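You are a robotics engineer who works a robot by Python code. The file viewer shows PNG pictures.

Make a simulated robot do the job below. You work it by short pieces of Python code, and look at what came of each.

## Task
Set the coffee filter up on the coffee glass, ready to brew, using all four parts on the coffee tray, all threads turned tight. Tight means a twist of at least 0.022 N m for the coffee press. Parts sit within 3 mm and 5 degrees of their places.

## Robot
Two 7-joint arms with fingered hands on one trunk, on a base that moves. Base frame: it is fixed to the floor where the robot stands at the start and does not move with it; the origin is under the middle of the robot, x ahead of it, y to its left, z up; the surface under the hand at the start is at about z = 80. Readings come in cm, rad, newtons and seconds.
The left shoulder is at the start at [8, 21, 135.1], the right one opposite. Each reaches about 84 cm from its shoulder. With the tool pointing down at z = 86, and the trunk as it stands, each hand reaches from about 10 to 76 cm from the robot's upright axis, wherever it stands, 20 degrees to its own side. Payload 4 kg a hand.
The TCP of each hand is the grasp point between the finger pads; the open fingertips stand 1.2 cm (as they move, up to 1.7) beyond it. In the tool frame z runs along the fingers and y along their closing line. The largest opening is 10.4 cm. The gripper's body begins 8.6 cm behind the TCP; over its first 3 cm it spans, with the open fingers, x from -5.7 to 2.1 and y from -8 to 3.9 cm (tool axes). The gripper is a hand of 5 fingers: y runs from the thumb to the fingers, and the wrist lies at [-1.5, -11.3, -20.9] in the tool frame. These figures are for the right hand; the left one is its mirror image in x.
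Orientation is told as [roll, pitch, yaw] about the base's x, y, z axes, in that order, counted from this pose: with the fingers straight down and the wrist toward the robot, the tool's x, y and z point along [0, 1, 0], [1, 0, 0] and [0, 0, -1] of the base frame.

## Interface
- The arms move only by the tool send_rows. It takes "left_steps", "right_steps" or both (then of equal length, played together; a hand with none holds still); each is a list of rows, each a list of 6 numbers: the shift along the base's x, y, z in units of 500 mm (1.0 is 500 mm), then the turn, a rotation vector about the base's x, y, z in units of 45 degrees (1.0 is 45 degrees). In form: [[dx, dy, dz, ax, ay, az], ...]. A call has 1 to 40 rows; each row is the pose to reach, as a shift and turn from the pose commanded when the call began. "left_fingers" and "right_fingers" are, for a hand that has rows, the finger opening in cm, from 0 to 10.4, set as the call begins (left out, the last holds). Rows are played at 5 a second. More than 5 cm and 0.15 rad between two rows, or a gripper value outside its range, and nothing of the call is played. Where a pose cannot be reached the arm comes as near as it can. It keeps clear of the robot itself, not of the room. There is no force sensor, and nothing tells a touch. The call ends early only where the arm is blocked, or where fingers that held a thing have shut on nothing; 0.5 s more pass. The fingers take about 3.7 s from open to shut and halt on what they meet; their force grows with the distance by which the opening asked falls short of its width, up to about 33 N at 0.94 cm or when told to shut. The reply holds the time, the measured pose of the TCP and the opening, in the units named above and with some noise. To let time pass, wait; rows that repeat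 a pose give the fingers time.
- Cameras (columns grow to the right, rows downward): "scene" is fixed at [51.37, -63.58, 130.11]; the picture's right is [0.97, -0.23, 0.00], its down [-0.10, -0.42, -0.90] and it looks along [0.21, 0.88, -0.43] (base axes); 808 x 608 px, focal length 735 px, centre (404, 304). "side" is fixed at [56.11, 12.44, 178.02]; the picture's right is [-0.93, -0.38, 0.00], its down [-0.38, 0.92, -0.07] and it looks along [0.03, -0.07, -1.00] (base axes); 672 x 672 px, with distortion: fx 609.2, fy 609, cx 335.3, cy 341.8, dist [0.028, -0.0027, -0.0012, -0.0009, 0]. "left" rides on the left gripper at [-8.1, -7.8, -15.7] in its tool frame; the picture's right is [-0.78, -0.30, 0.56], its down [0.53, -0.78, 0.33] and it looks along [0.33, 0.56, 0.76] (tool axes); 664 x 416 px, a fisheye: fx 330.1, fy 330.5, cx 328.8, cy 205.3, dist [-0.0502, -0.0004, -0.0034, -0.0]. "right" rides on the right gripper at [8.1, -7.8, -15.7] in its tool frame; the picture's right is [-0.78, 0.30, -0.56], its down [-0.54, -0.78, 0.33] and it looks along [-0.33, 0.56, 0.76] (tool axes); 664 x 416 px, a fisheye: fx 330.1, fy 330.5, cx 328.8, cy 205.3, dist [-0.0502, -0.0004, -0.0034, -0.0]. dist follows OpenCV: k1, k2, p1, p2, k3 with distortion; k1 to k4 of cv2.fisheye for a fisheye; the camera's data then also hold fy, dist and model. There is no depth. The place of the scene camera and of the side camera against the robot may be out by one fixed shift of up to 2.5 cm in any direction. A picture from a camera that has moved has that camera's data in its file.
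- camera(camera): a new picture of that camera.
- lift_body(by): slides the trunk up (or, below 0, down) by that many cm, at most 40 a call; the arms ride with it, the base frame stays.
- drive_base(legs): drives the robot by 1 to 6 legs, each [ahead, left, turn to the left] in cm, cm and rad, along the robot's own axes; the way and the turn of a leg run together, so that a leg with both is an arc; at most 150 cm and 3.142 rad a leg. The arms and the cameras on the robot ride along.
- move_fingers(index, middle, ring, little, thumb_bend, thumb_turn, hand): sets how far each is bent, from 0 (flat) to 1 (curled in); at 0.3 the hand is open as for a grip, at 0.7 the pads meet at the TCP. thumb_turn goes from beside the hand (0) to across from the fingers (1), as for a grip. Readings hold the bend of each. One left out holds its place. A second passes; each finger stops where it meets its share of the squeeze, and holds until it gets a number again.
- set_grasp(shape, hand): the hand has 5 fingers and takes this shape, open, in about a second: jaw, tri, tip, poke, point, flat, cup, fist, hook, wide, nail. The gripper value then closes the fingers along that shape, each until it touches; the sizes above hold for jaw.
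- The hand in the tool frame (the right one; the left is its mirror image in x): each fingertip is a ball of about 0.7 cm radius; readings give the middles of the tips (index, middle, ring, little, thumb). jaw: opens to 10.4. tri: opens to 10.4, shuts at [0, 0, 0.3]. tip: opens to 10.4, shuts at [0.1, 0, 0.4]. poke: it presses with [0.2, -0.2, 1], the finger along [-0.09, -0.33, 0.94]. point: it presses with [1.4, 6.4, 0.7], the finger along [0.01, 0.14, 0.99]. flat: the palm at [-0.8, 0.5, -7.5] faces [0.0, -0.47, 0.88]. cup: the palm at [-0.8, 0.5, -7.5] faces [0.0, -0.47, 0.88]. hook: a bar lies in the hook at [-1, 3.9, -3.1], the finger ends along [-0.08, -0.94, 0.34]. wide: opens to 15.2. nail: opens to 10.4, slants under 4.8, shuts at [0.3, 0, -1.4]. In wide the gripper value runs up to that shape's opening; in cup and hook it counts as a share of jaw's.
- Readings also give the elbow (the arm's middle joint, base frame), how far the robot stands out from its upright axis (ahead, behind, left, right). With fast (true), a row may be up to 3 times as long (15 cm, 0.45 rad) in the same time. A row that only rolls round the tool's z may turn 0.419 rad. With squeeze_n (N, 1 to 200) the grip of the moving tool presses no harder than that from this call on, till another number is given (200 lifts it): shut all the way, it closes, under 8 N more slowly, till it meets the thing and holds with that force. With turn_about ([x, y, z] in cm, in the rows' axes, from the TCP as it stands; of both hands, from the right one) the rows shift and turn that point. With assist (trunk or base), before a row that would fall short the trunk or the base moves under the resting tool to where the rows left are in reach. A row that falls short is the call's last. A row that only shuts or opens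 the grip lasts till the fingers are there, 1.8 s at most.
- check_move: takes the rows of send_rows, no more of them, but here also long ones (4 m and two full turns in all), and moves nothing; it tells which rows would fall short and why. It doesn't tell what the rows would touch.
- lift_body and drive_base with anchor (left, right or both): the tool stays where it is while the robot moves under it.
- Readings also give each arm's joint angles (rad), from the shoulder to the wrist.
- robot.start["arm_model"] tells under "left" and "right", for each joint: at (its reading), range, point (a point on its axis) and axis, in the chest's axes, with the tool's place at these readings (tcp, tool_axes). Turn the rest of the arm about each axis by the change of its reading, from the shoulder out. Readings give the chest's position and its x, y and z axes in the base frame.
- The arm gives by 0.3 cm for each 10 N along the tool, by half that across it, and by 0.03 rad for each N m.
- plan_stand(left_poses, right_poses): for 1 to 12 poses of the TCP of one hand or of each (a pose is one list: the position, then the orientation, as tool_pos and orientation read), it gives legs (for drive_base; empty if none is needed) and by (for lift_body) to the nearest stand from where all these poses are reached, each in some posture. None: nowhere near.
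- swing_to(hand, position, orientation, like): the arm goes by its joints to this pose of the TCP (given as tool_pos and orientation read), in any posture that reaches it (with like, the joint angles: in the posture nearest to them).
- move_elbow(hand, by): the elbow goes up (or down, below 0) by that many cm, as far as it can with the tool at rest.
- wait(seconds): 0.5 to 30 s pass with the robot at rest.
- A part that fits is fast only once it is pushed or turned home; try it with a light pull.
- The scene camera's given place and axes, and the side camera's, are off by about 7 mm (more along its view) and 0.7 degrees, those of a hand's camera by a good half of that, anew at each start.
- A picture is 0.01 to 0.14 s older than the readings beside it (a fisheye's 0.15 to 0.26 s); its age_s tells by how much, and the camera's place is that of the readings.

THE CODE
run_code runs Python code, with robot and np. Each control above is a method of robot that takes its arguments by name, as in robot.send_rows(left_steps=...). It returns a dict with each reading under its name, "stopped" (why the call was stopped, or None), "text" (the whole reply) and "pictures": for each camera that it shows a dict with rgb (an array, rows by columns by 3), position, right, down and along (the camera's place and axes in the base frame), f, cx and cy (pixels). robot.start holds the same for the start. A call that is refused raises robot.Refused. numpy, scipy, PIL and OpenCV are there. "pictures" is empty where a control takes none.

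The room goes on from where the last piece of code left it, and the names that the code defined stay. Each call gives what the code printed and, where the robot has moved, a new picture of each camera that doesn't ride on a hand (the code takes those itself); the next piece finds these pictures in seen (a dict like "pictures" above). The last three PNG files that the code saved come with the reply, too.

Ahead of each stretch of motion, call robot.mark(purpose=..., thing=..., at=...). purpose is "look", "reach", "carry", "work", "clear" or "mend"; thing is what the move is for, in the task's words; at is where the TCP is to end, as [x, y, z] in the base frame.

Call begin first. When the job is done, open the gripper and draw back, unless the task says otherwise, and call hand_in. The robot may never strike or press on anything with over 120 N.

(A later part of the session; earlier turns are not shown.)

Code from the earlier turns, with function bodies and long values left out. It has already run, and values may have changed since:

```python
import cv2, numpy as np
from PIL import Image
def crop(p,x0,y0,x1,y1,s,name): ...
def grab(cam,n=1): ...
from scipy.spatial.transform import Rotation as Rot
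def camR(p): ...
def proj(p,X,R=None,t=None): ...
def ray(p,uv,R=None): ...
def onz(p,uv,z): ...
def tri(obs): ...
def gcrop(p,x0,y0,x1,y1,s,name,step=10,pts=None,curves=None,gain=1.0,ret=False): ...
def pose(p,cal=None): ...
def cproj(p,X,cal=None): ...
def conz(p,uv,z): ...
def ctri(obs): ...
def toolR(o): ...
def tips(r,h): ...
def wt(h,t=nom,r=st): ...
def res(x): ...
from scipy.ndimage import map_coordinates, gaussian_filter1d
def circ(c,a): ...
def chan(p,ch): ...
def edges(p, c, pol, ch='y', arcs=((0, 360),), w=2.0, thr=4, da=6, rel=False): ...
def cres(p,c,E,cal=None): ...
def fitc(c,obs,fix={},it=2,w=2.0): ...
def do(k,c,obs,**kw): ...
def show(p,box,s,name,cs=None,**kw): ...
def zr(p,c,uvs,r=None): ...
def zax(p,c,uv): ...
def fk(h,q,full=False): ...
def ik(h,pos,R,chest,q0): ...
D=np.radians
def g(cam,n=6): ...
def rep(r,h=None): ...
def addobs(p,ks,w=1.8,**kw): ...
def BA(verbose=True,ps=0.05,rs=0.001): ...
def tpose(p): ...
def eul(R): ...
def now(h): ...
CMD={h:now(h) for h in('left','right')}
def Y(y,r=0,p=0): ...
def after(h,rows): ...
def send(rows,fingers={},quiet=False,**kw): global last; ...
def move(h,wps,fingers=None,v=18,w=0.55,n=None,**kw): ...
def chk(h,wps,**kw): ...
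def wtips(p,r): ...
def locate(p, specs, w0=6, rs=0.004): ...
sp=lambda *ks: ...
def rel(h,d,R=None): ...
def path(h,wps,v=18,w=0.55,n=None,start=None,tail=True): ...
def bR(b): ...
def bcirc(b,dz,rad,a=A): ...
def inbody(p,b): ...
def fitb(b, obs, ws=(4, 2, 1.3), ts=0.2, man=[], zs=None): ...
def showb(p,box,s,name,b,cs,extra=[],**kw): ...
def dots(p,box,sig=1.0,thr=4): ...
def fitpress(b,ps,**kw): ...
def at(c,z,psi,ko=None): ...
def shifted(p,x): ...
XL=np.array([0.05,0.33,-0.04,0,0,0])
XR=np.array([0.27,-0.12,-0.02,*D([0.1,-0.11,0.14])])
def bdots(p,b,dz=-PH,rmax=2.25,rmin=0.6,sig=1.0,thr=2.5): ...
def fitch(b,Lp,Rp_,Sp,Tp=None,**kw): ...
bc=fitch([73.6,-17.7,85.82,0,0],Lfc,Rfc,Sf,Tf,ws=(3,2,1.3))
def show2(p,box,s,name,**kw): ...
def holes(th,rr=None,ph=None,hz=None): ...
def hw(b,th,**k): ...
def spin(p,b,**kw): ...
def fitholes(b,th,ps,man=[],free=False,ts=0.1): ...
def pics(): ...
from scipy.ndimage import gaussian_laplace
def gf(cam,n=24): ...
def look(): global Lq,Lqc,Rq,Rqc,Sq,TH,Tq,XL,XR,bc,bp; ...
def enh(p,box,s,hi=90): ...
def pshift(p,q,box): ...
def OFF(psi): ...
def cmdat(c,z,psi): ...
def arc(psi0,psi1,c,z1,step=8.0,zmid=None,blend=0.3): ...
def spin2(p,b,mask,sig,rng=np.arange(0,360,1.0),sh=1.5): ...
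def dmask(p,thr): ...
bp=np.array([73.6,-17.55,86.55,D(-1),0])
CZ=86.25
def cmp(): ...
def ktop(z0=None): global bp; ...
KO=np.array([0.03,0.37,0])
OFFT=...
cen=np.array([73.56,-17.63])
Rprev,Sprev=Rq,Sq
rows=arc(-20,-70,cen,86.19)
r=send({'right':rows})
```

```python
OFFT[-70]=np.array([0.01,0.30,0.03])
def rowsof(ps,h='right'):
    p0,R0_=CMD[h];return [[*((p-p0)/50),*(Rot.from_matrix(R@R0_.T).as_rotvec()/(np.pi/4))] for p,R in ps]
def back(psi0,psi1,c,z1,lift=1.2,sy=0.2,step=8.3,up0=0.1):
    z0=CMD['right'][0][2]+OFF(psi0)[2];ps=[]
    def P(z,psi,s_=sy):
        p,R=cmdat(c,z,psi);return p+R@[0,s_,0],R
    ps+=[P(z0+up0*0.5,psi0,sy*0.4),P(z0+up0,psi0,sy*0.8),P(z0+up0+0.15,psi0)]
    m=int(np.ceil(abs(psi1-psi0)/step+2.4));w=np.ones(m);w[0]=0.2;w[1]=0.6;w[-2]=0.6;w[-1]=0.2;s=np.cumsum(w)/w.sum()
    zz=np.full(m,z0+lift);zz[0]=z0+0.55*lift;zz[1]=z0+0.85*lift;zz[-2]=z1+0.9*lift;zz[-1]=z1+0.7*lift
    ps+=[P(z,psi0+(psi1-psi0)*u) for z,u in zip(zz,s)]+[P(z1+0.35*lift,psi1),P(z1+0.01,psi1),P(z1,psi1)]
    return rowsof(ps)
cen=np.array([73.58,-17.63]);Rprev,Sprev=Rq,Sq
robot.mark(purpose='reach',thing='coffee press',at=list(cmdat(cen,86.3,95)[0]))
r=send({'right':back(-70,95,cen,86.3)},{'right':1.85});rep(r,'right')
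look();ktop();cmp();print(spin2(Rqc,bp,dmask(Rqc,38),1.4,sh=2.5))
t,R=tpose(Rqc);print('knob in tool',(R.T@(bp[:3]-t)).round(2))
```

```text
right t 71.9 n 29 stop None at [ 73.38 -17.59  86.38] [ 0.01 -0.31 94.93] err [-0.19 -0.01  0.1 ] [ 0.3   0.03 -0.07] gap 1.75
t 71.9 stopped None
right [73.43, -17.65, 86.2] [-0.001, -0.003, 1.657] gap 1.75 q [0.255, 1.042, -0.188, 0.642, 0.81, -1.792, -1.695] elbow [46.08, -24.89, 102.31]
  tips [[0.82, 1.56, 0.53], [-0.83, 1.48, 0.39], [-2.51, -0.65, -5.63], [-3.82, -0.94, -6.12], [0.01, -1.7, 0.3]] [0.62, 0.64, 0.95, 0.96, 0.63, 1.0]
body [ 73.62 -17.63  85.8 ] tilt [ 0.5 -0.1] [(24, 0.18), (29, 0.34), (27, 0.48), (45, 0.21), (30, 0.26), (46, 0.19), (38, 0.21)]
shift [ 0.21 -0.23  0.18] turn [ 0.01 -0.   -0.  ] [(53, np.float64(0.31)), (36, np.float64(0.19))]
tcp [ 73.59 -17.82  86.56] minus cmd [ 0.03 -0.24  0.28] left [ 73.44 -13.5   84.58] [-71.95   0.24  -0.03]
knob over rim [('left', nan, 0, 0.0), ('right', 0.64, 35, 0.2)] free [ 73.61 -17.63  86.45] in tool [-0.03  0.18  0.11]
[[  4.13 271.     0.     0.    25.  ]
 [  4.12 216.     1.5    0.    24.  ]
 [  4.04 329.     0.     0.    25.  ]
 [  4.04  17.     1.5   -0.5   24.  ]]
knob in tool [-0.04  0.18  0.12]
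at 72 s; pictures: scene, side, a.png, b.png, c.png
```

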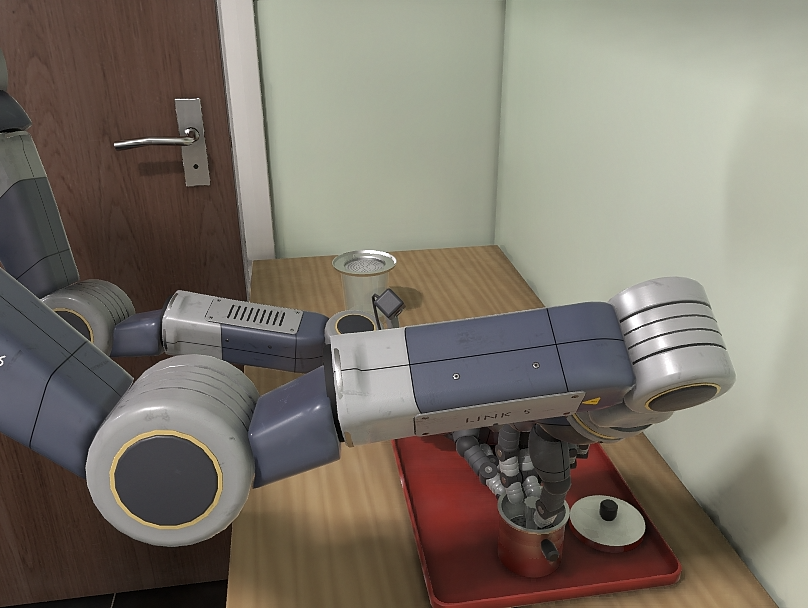

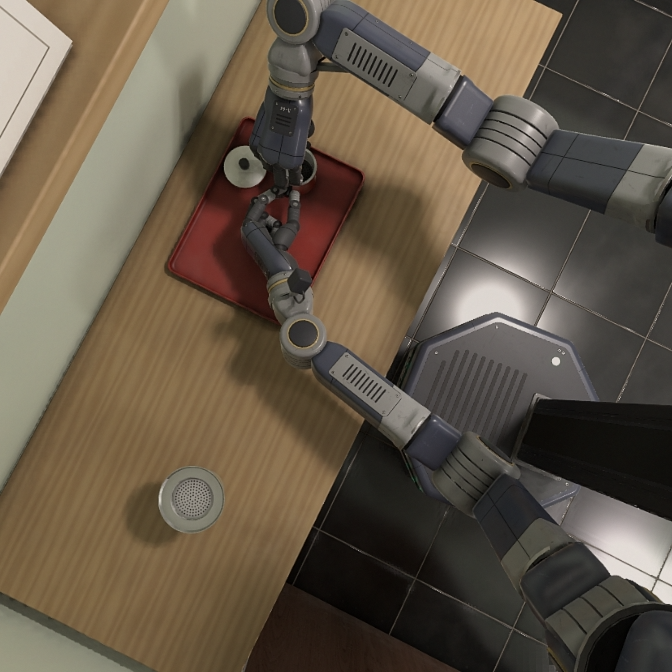

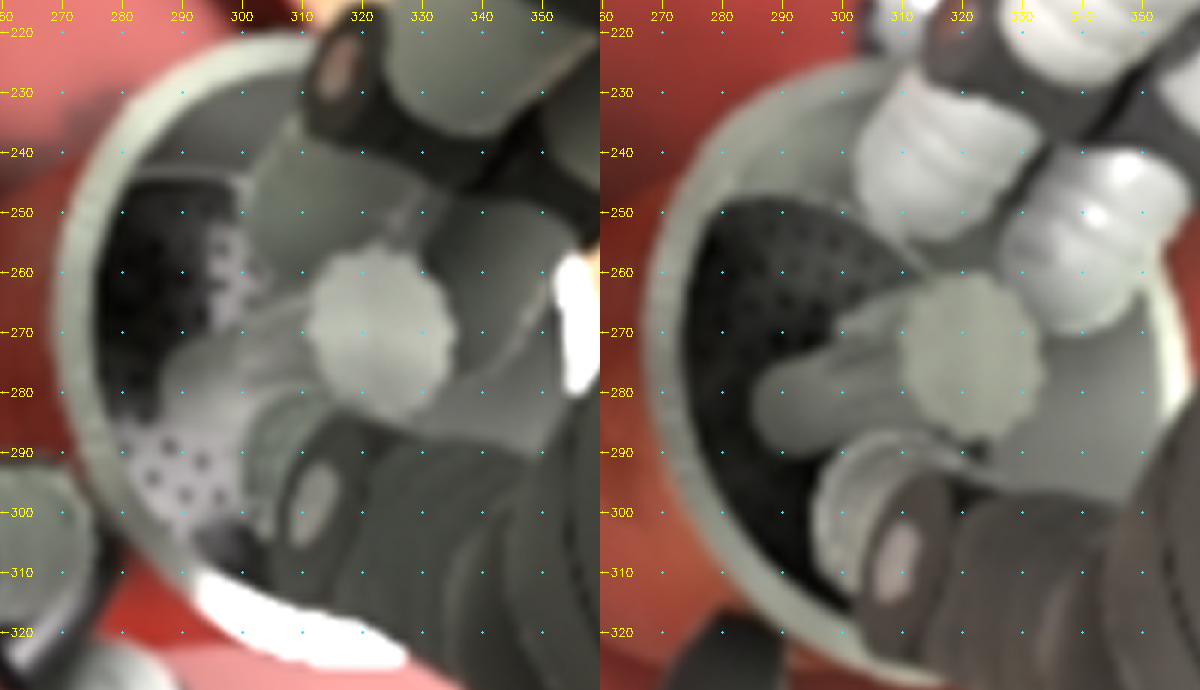

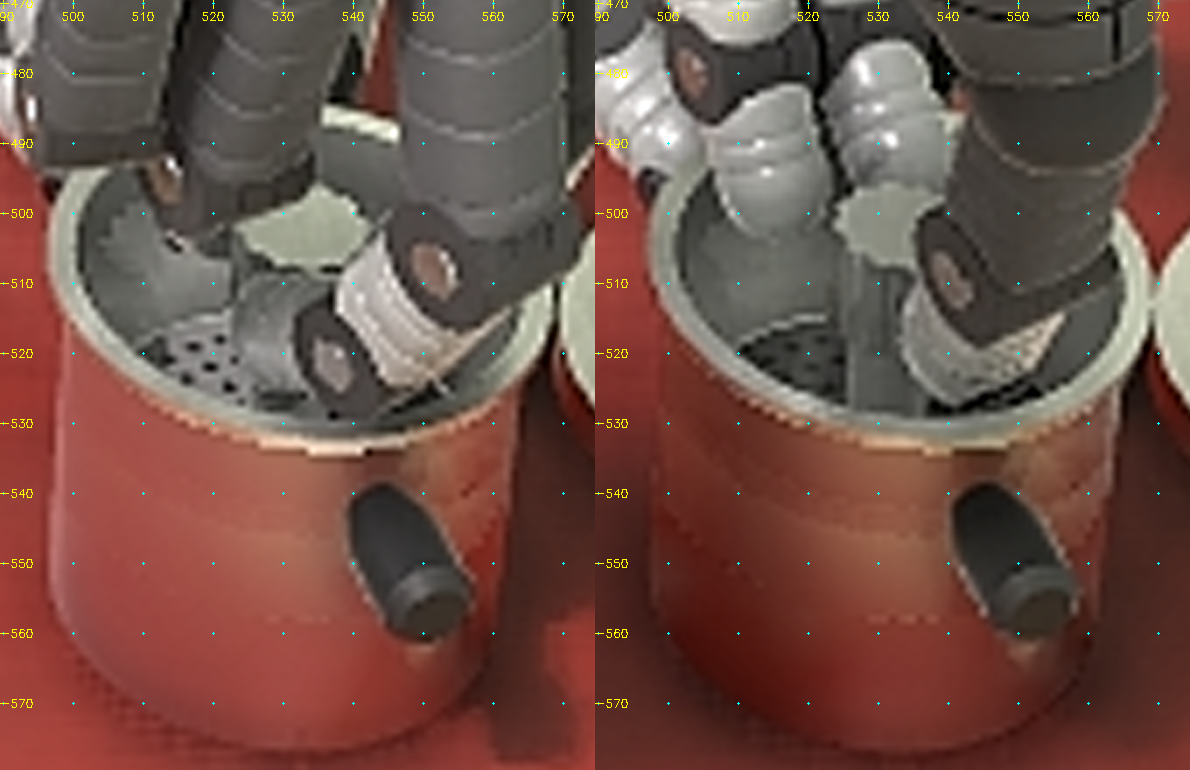

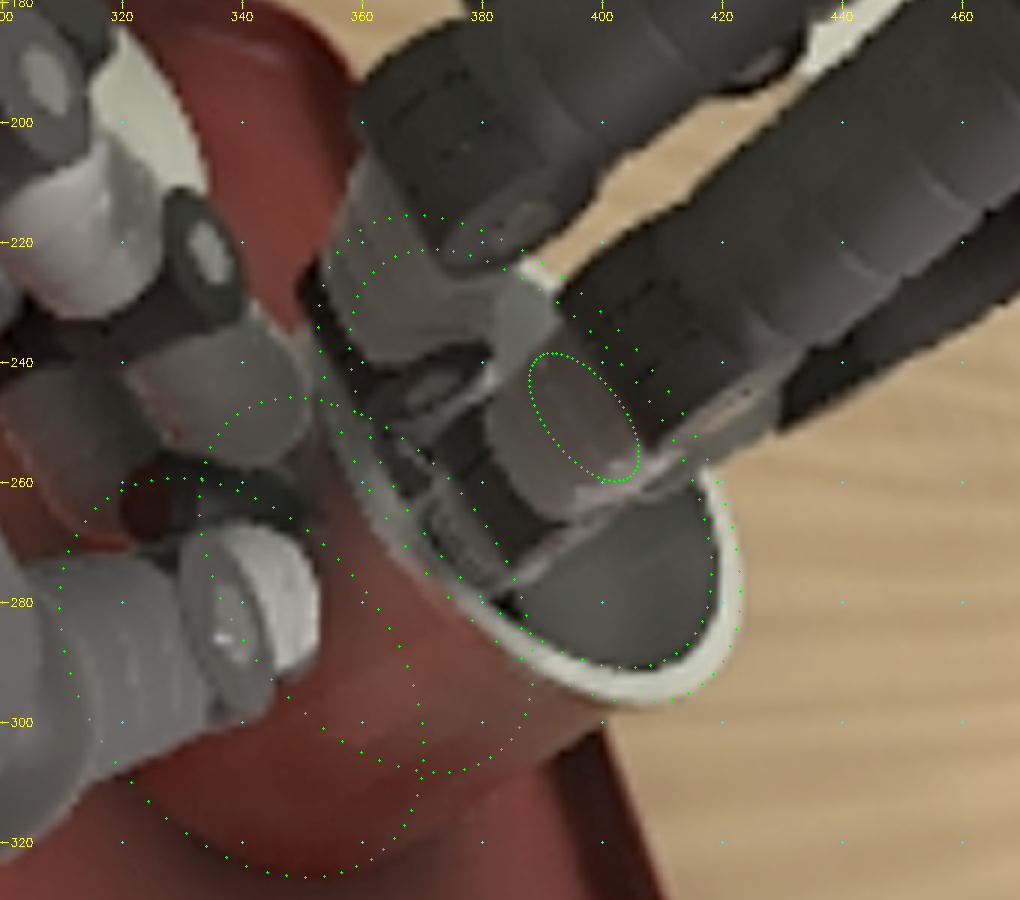

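```python
def stroke(psi0,psi1,c,za,zb,step=8.2,close=4):
    p0=CMD['right'][0];pa,Ra_=cmdat(c,za,psi0)
    ps=[(p0+(pa-p0)*min(1,(i+1)/2),Ra_) for i in range(close)]
    m=int(np.ceil(abs(psi1-psi0)/step+2.1));w=np.ones(m);w[0]=0.5;w[-2]=0.4;w[-1]=0.01;s=np.cumsum(w)/w.sum()
    ps+=[cmdat(c,za+(zb-za)*u,psi0+(psi1-psi0)*u) for u in s]
    return rowsof(ps)
def kscene(p,b):
    c=[*bcirc(b,0.5,0)[0][:2],bp[2],0.8]
    c1,Es,m=fitc(c,[(p,1,dict(da=10,thr=10))],fix={0:c[0],1:c[1],3:0.8},w=2.0,it=3);return round(float(c1[2]-b[2]),2),len(Es[0][1]),float(m)
print('scene',kscene(Sq,bc))
cen=np.array([73.6,-17.63]);Rprev,Sprev=Rq,Sq
robot.mark(purpose='work',thing='coffee press',at=list(cmdat(cen,86.1,-70)[0]))
r=send({'right':stroke(95,-70,cen,86.17,86.08)},{'right':0},squeeze_n=5);rep(r)
look();ktop();cmp();print(spin2(Rqc,bp,dmask(Rqc,38),1.4,sh=2.5));print('scene',kscene(Sq,bc))
```

```text
scene (0.56, 24, 0.2)
right t 77.5 n 27 stop None at [ 73.19 -17.61  86.08] [ -0.05  -0.13 -70.16] err [-0.24 -0.02  0.03] [-0.14  0.   -0.16] gap 0.75
t 77.5 stopped None
left [73.39, -13.33, 84.72] [-1.257, 0.004, 0.003] gap 0.25 q [-0.623, 0.532, 0.419, 0.927, 1.131, -0.604, -0.087] elbow [33.18, 14.94, 92.11]
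  tips [[-0.86, 0.75, 0.47], [0.71, 0.85, 0.47], [2.56, -0.66, -6.13], [3.63, -0.78, -6.51], [-0.01, -1.12, 0.31]] [0.69, 0.68, 0.99, 0.99, 0.68, 1.0]
right [73.4, -17.75, 85.95] [-0.002, -0.002, -1.221] gap 0.75 q [-0.218, 0.744, -0.03, 1.15, -0.639, -1.763, 1.292] elbow [40.68, -14.42, 95.76]
  tips [[0.78, 1.14, 0.39], [-0.8, 1.16, 0.41], [-2.53, -0.47, -6.43], [-3.64, -0.68, -6.88], [0.02, -1.33, 0.38]] [0.67, 0.67, 1.0, 1.0, 0.67, 1.0]
body [ 73.41 -17.59  85.84] tilt [ 0.9 -0.5] [(36, 0.28), (44, 0.16), (26, 0.36), (31, 0.33), (35, 0.13), (18, 0.52), (14, 0.65)]
shift [ 0.18  0.29 -0.04] turn [-0.    0.01  0.  ] [(58, np.float64(0.21)), (45, np.float64(0.39))]
tcp [ 73.37 -17.32  86.05] minus cmd [-0.07  0.27 -0.  ] left [ 73.44 -13.46  84.62] [-71.99   0.22  -0.04]
knob over rim [('left', nan, 0, 0.0), ('right', 0.48, 32, 0.2)] free [ 73.41 -17.63  86.28] in tool [-0.07  0.3  -0.23]
[[  4.48 351.     1.5   -0.5   12.  ]
 [  4.45 293.     1.5   -0.5   11.  ]
 [  4.43  49.     1.5    0.    11.  ]
 [  4.41 107.     1.5    0.    11.  ]]
scene (0.5, 19, 0.1)
at 78 s; pictures: scene, side, a.png, b.png, c.png
```

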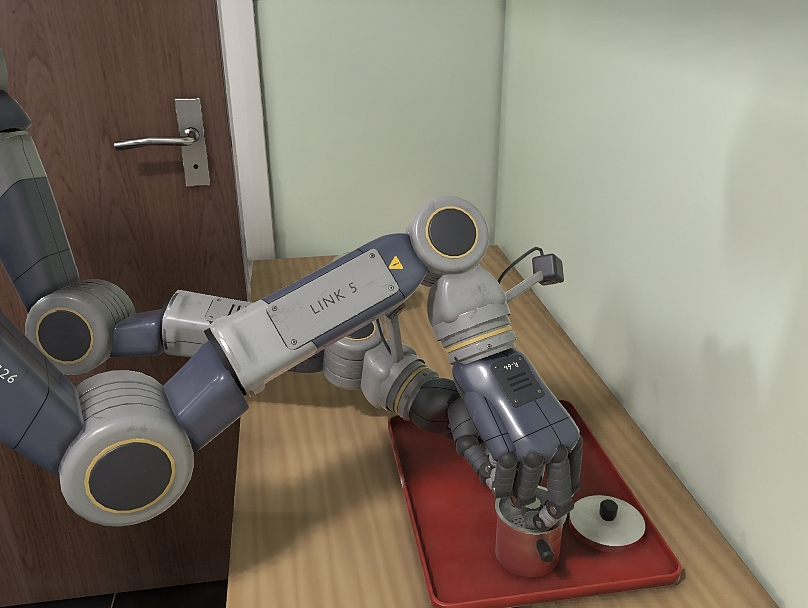

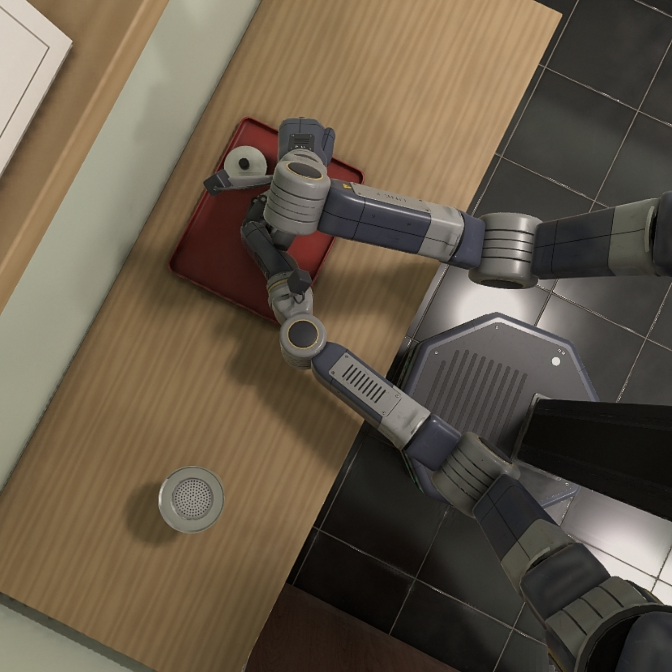

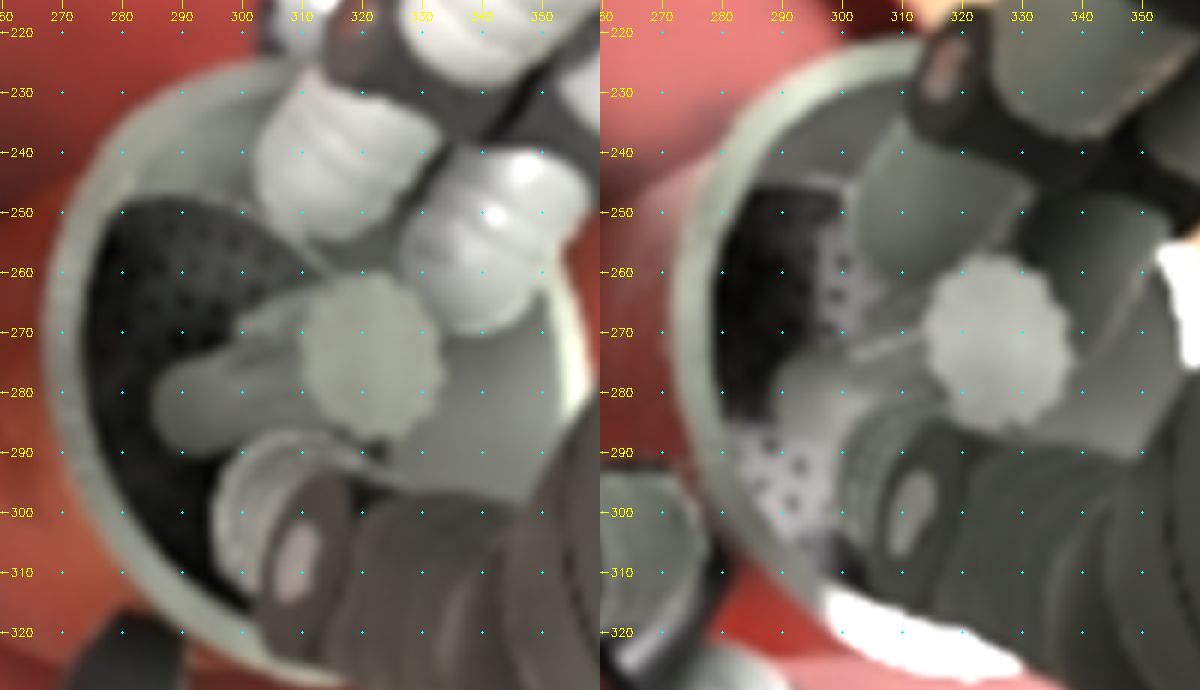

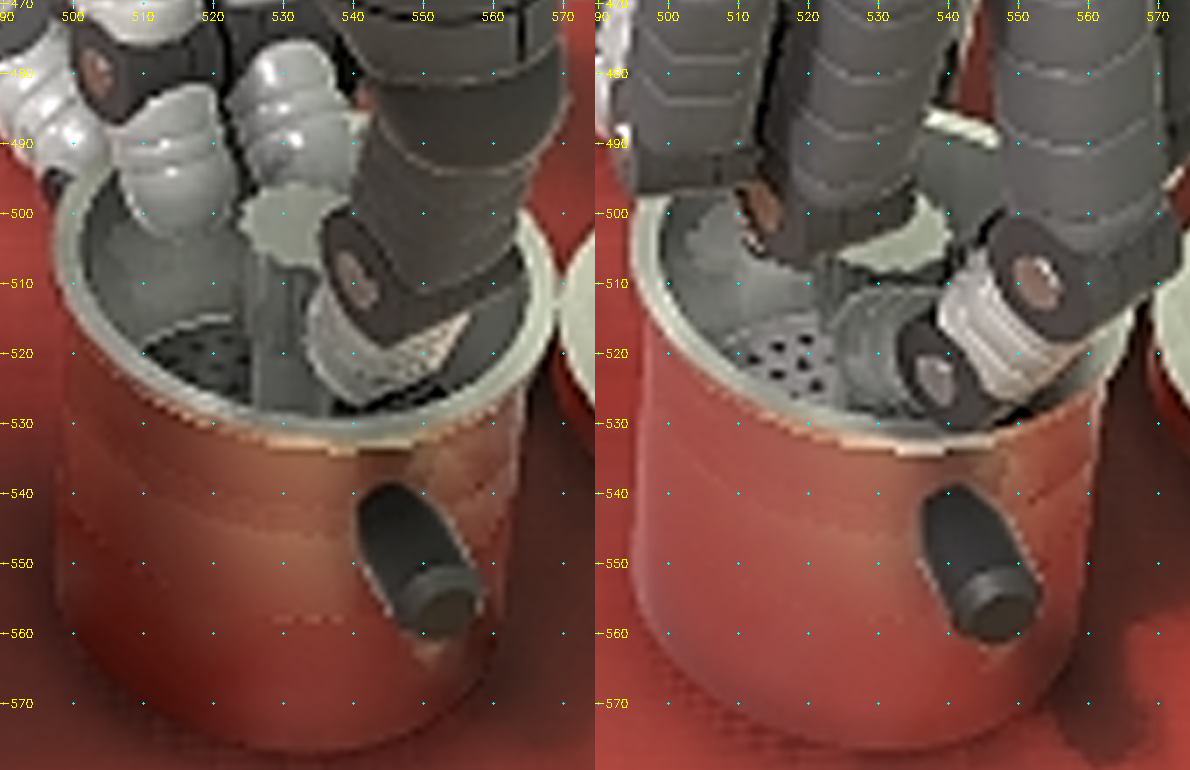

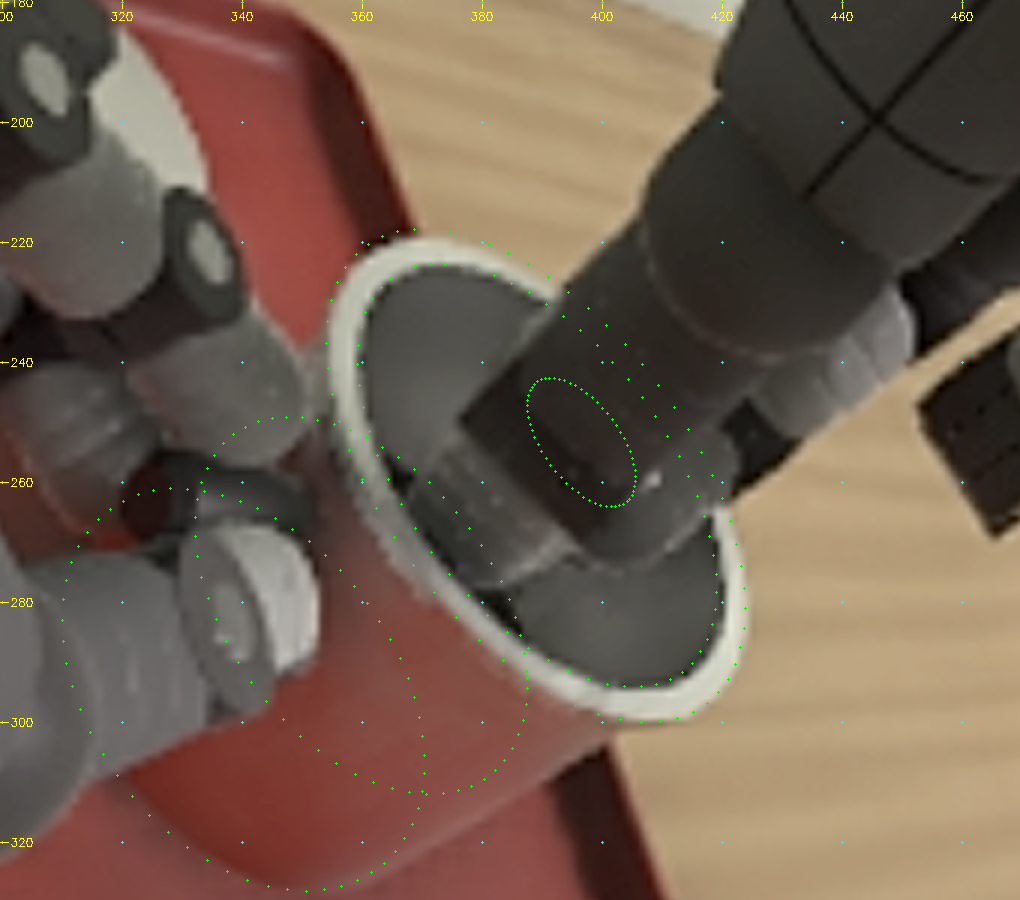

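```python
def look():
    global Lq,Rq,Sq,Tq,Lqc,Rqc,bc,XR,XL
    Lq=gf('left',6);Rq=gf('right',20);Sq=gf('scene',10)
    bc=fitch(np.array([bc[0],bc[1],85.83,0,0]),None,None,Sq,None,ws=(3,2,1.3),zs=0.015,ts=0.015)
    XL,Lqc=locate(Lq,[([*bc[:3],3.12],1,dict(ch='gr',da=3)),([*bc[:2],bc[2]-0.05,2.68],-1,dict(da=3))],6,rs=0.002)
    XR,Rqc=locate(Rq,[([*bc[:3],3.12],1,dict(ch='gr',da=3,rel=True,arcs=((-110,110),))),([*bc[:2],bc[2]-0.05,2.68],-1,dict(da=3,rel=True,arcs=((-90,90),(160,200))))],6,rs=0.002)
    print('tcp',tpose(Rqc)[0].round(2),'minus cmd',(tpose(Rqc)[0]-CMD['right'][0]).round(2))
def vis(p,r):
    # pixels where the disc can be seen
    m=np.zeros(p['F'].shape[:2],np.uint8);P_=lambda X:np.round(cproj(p,X)*16).astype(np.int32)
    cv2.fillPoly(m,[P_(bcirc(bc,0,2.55))],1,shift=4)
    cv2.fillConvexPoly(m,cv2.convexHull(P_(np.r_[bcirc(bp,0,.92),bcirc(bp,-1.4,.92)])),0,shift=4)
    cv2.fillConvexPoly(m,cv2.convexHull(P_(np.r_[bcirc(bp,0,.6),bcirc(bp,-3.55,.6)])),0,shift=4)
    t,R=tpose(Rqc);tp=np.array(r['right_fingertips']);sph=np.random.RandomState(0).randn(150,3);sph/=np.linalg.norm(sph,axis=1)[:,None]
    for i,d1,d2 in((0,[.2,1.1,-1.4],[.4,1.9,-3.9]),(1,[-.1,1.5,-1.1],[-.1,2.6,-3.8]),(4,[0,-1,-1.7],[0,-1.8,-4.5])):
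        for a_,b_ in((np.zeros(3),d1),(d1,d2)):
            X=t+np.r_[tp[i]+a_+sph*.95,tp[i]+b_+sph*1.05]@R.T;cv2.fillConvexPoly(m,cv2.convexHull(P_(X)),0,shift=4)
    return m>0
def spinscore(p,mask,sig,sh):
    Lp=np.clip(gaussian_laplace(np.log(p['F'].mean(2)+8),sig)*sig*sig,-.25,.25);out=[]
    shs=np.array([(a,c) for a in np.arange(-sh,sh+.01,.33) for c in np.arange(-sh,sh+.01,.33)])
    for th in range(360):
        u=cproj(p,hw(bp,th));u=u[mask[np.round(u[:,1]).astype(int),np.round(u[:,0]).astype(int)]]
        if len(u)<3: out.append((0,0));continue
        q=u[None]+shs[:,None];v=np.tanh(map_coordinates(Lp,[q[...,1],q[...,0]],order=1)/0.15).mean(1)-0.004*(shs**2).sum(1);out.append((v.max(),len(u)))
    out=np.array(out);return out[:,0]*out[:,1].mean()
def spin3(r):
    s=spinscore(Rqc,vis(Rqc,r),1.4,2.33)+spinscore(Sq,vis(Sq,r),0.9,1.33);o=[]
    for i in np.argsort(-s):
        if all(abs((i-a[0]+180)%360-180)>6 for a in o):o.append((int(i),round(float(s[i]),1)))
        if len(o)==5:break
    return o
def state(r):
    look();ktop();print('scene',kscene(Sq,bc),'spin',spin3(r))
state(r)
OFFT[-70]=np.array([-0.06,0.28,0.03])
def cycle(z,c=None,sq=5,gap=1.85,dzb=0.08,zend=None,psi1=-70,psi0=-70):
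    global Rprev,Sprev,r
    c=cen if c is None else c;Rprev,Sprev=Rq,Sq
    robot.mark(purpose='reach',thing='coffee press',at=list(cmdat(c,z,95)[0]))
    r=send({'right':back(psi0,95,bc[:2],z+dzb)},{'right':gap});state(r)
    t,R=tpose(Rqc);k=R.T@(bp[:3]-t)
    if r['stopped'] or np.hypot(k[0],k[1]-0.17)>0.3: print('knob off',k);cmp();return
    robot.mark(purpose='work',thing='coffee press',at=list(cmdat(c,z-0.06,psi1)[0]))
    r=send({'right':stroke(95,psi1,c,z,z-0.05 if zend is None else zend)},{'right':0},squeeze_n=sq);state(r);cmp()
    print(r['right_fingertips'],r['left_fingertips'])
cen=np.array([73.56,-17.62])
cycle(86.12)
```

```text
body [ 73.41 -17.57  85.83] tilt [ 0.7 -0.6] [(26, 0.3), (31, 0.3), (35, 0.1)]
shift [ 0.04  0.41 -0.02] turn [-0.02  0.01  0.  ] [(81, np.float64(0.3)), (95, np.float64(0.38))]
shift [ 0.18  0.31 -0.03] turn [-0.  0.  0.] [(58, np.float64(0.2)), (55, np.float64(0.3))]
tcp [ 73.37 -17.3   86.05] minus cmd [-0.06  0.29  0.  ]
knob over rim [('left', nan, 0, 0.0), ('right', 0.49, 32, 0.2)] free [ 73.41 -17.6   86.29] in tool [-0.07  0.3  -0.23]
scene (0.5, 19, 0.11) spin [(164, 13.3), (106, 13.3), (224, 13.1), (47, 12.8), (348, 12.1)]
right t 83.8 n 29 stop None at [ 73.1  -17.61  86.34] [-0.01 -0.12 95.17] err [-0.3  -0.09  0.16] [ 0.12 -0.    0.17] gap 1.77
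body [ 73.47 -17.62  85.83] tilt [ 0.4 -0. ] [(33, 0.31), (45, 0.29), (30, 0.27)]
shift [ 0.08  0.15 -0.14] turn [-0.03 -0.    0.  ] [(63, np.float64(0.17)), (64, np.float64(0.57))]
shift [ 0.31 -0.14 -0.05] turn [-0.01  0.02 -0.  ] [(54, np.float64(0.31)), (54, np.float64(0.39))]
tcp [ 73.41 -17.75  86.29] minus cmd [ 0.01 -0.23  0.11]
knob over rim [('left', nan, 0, 0.0), ('right', 0.49, 34, 0.2)] free [ 73.46 -17.63  86.33] in tool [-0.05  0.11 -0.04]
scene (0.51, 23, 0.2) spin [(109, 15.4), (51, 15.3), (166, 15.1), (353, 14.8), (223, 14.3)]
right t 89.5 n 27 stop None at [ 73.13 -17.68  86.1 ] [  0.11  -0.21 -69.85] err [-0.34 -0.11  0.06] [-0.16 -0.17  0.15] gap 0.86
body [ 73.44 -17.58  85.83] tilt [ 0.9 -0.3] [(25, 0.32), (29, 0.38), (34, 0.1)]
shift [ 0.05  0.43 -0.04] turn [-0.03  0.01  0.  ] [(76, np.float64(0.49)), (94, np.float64(0.31))]
shift [ 0.23  0.44 -0.06] turn [ 0. -0.  0.] [(58, np.float64(0.39)), (54, np.float64(0.31))]
tcp [ 73.36 -17.23  86.04] minus cmd [-0.1   0.33  0.  ]
knob over rim [('left', nan, 0, 0.0), ('right', 0.45, 33, 0.29)] free [ 73.4  -17.67  86.16] in tool [-0.12  0.43 -0.11]
scene (0.46, 21, 0.2) spin [(246, 11.2), (305, 11.1), (4, 10.8), (187, 10.8), (62, 10.5)]
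[[0.97, 1.06, 0.39], [-0.9, 1.14, 0.39], [-2.54, -0.66, -6.43], [-3.69, -0.55, -6.79], [-0.04, -1.32, 0.27]] [[-0.86, 0.75, 0.47], [0.71, 0.85, 0.47], [2.56, -0.66, -6.13], [3.63, -0.78, -6.51], [-0.01, -1.12, 0.31]]
at 90 s; pictures: scene, side, a.png, b.png, c.png
```

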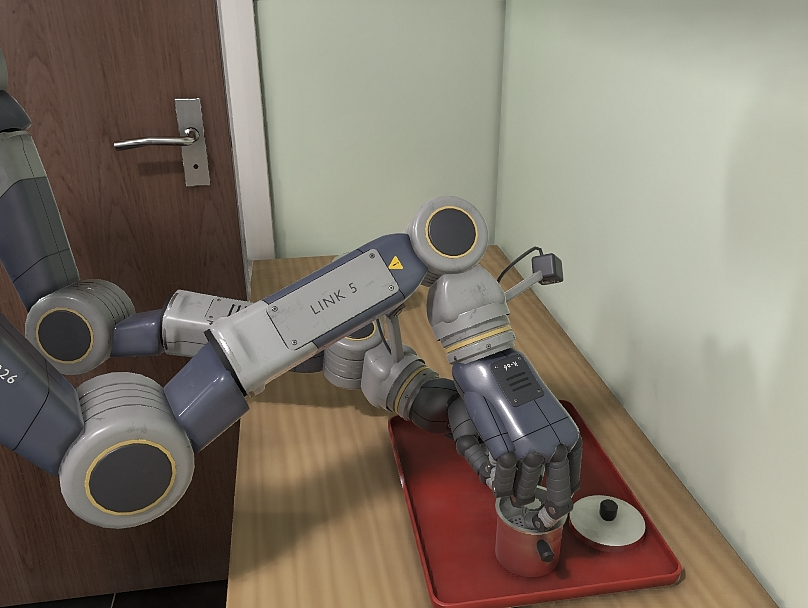

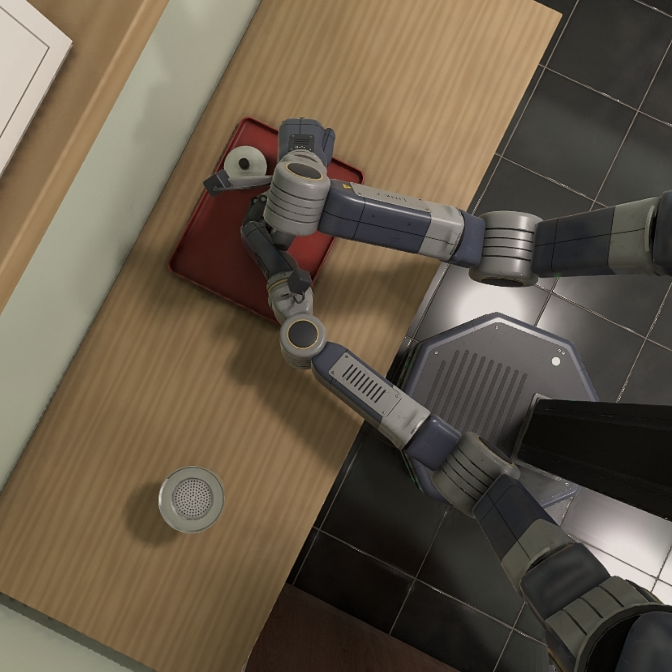

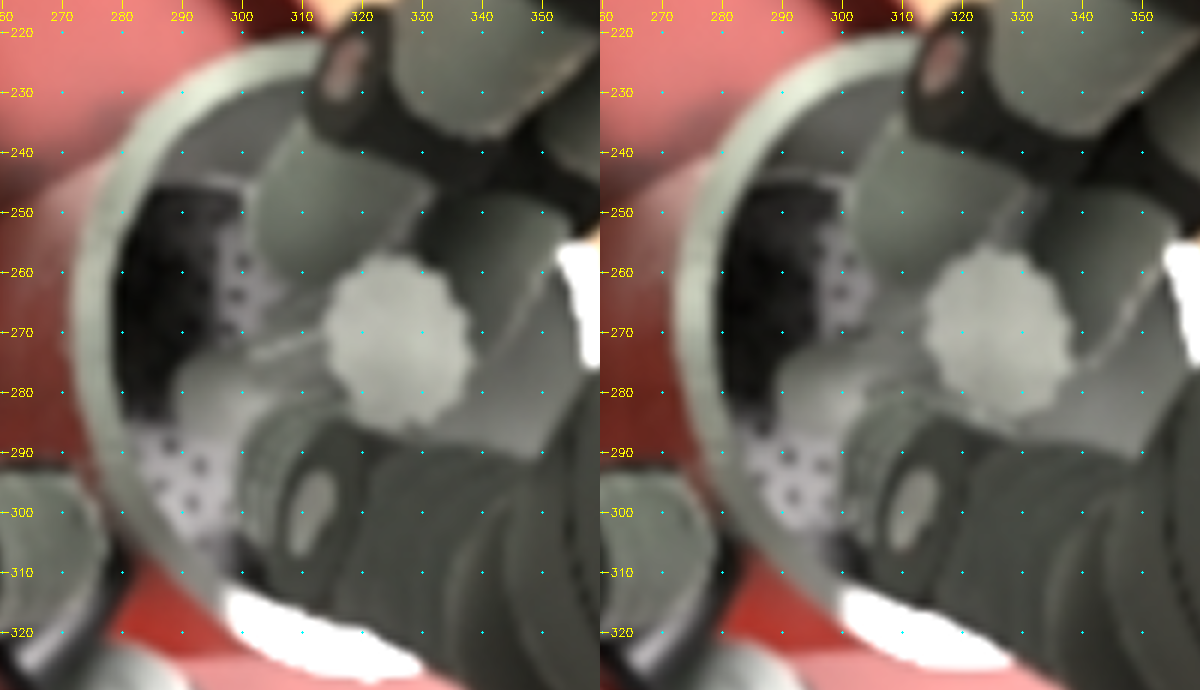

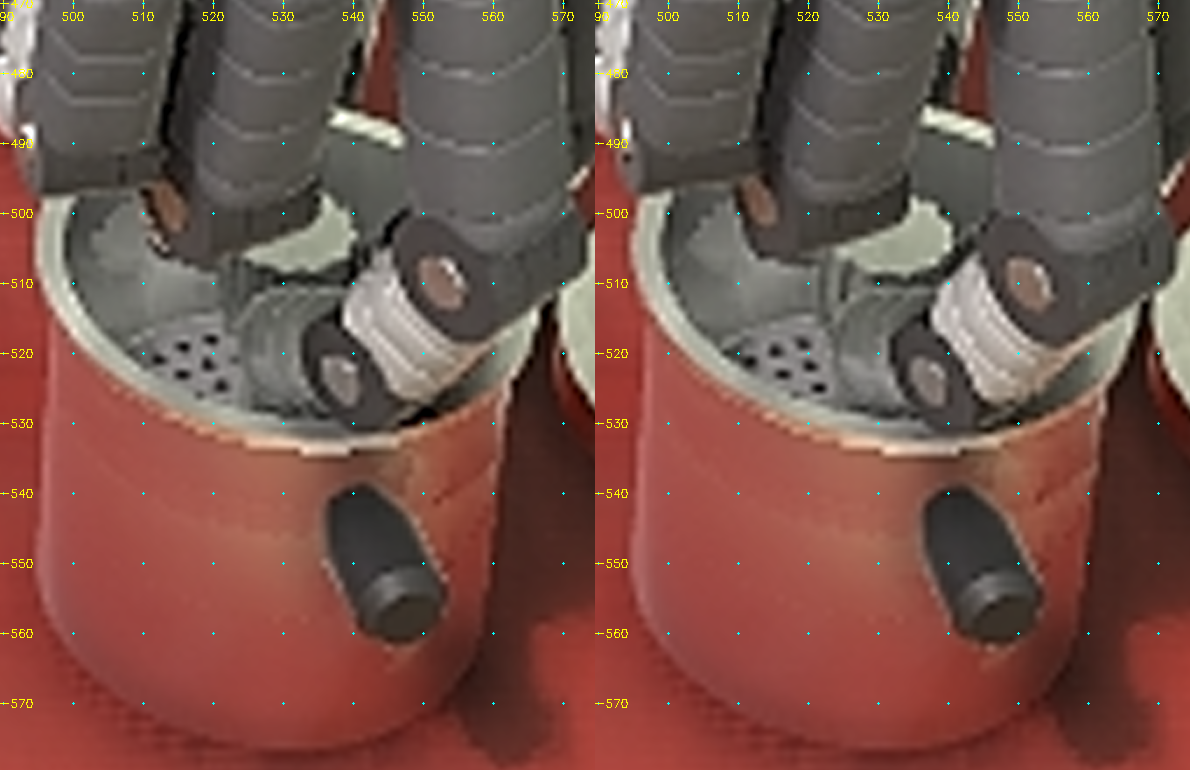

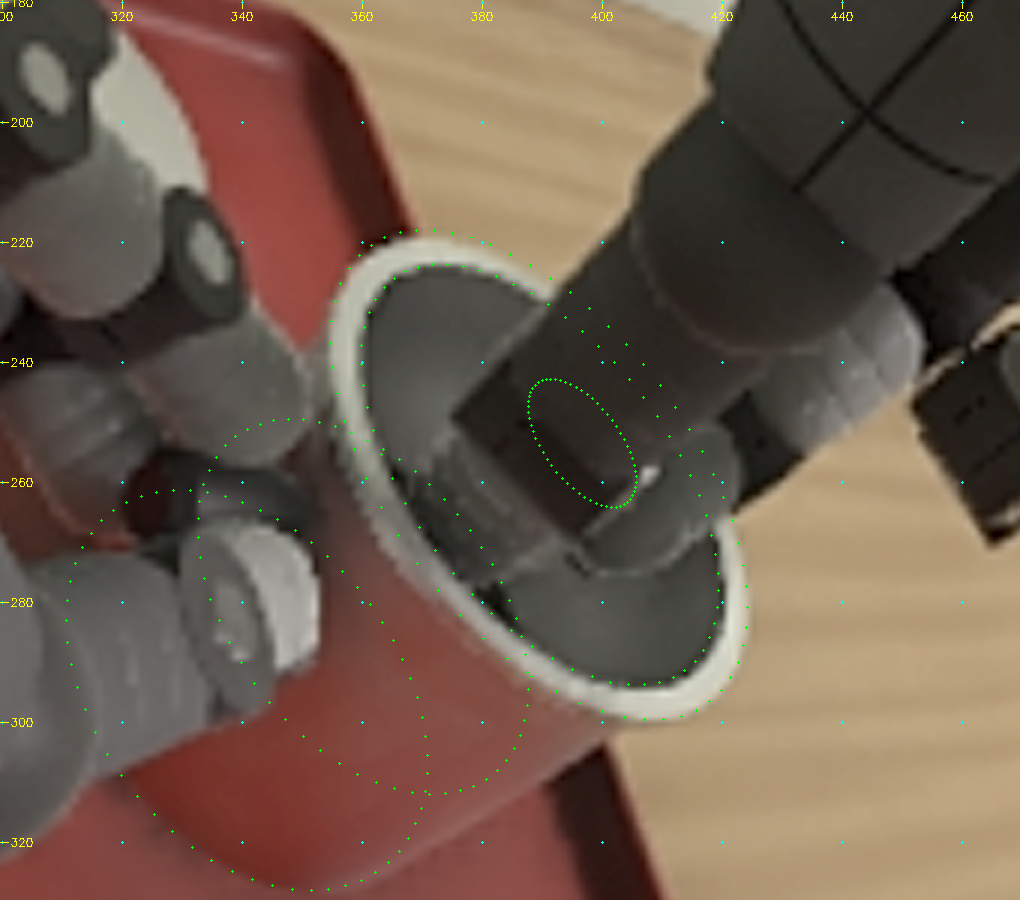

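```python
import io,contextlib
_state=state
def state(r):
    global H_,SP
    buf=io.StringIO()
    with contextlib.redirect_stdout(buf): look();ktop()
    t,R=tpose(Rqc);H_=kscene(Sq,bc);SP=spin3(r)
    print(' chamber',bc[:2].round(2),np.degrees(bc[3:]).round(1),'tcp',t.round(2),'-cmd',(t-CMD['right'][0]).round(2),'knob in tool',(R.T@(bp[:3]-t)).round(2),'h',round(bp[2]-bc[2],2),H_,'spin',SP)
cen=np.array([73.56,-17.63])
cycle(86.08)
```

```text
right t 95.8 n 29 stop None at [ 73.36 -17.58  86.36] [-0.13 -0.25 95.15] err [-0.07 -0.05  0.22] [ 0.26 -0.11  0.15] gap 1.79
 chamber [ 73.47 -17.6 ] [0.4 0.1] tcp [ 73.48 -17.64  86.3 ] -cmd [ 0.05 -0.11  0.16] knob in tool [ 0.    0.04 -0.01] h 0.48 (0.47, 24, 0.25) spin [(307, 16.2), (7, 15.8), (247, 15.6), (64, 15.3), (254, 14.7)]
right t 101.5 n 27 stop None at [ 73.42 -17.62  86.1 ] [  0.08  -0.35 -69.95] err [-0.04 -0.04  0.1 ] [-0.3  -0.19  0.05] gap 0.8
 chamber [ 73.66 -17.54] [ 0.8 -0.3] tcp [ 73.46 -17.34  85.99] -cmd [-0.    0.23 -0.01] knob in tool [ 0.11  0.26 -0.24] h 0.4 (0.42, 21, 0.1) spin [(208, 9.1), (148, 9.1), (329, 8.9), (266, 8.7), (89, 8.7)]
[[0.83, 0.97, 0.43], [-0.92, 0.92, 0.24], [-2.54, -0.54, -6.42], [-3.75, -0.57, -6.93], [0.01, -1.31, 0.27]] [[-0.88, 0.8, 0.39], [0.71, 0.85, 0.47], [2.56, -0.66, -6.13], [3.63, -0.78, -6.51], [0.03, -1.05, 0.37]]
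at 101 s; pictures: scene, side, a.png, b.png, c.png
```

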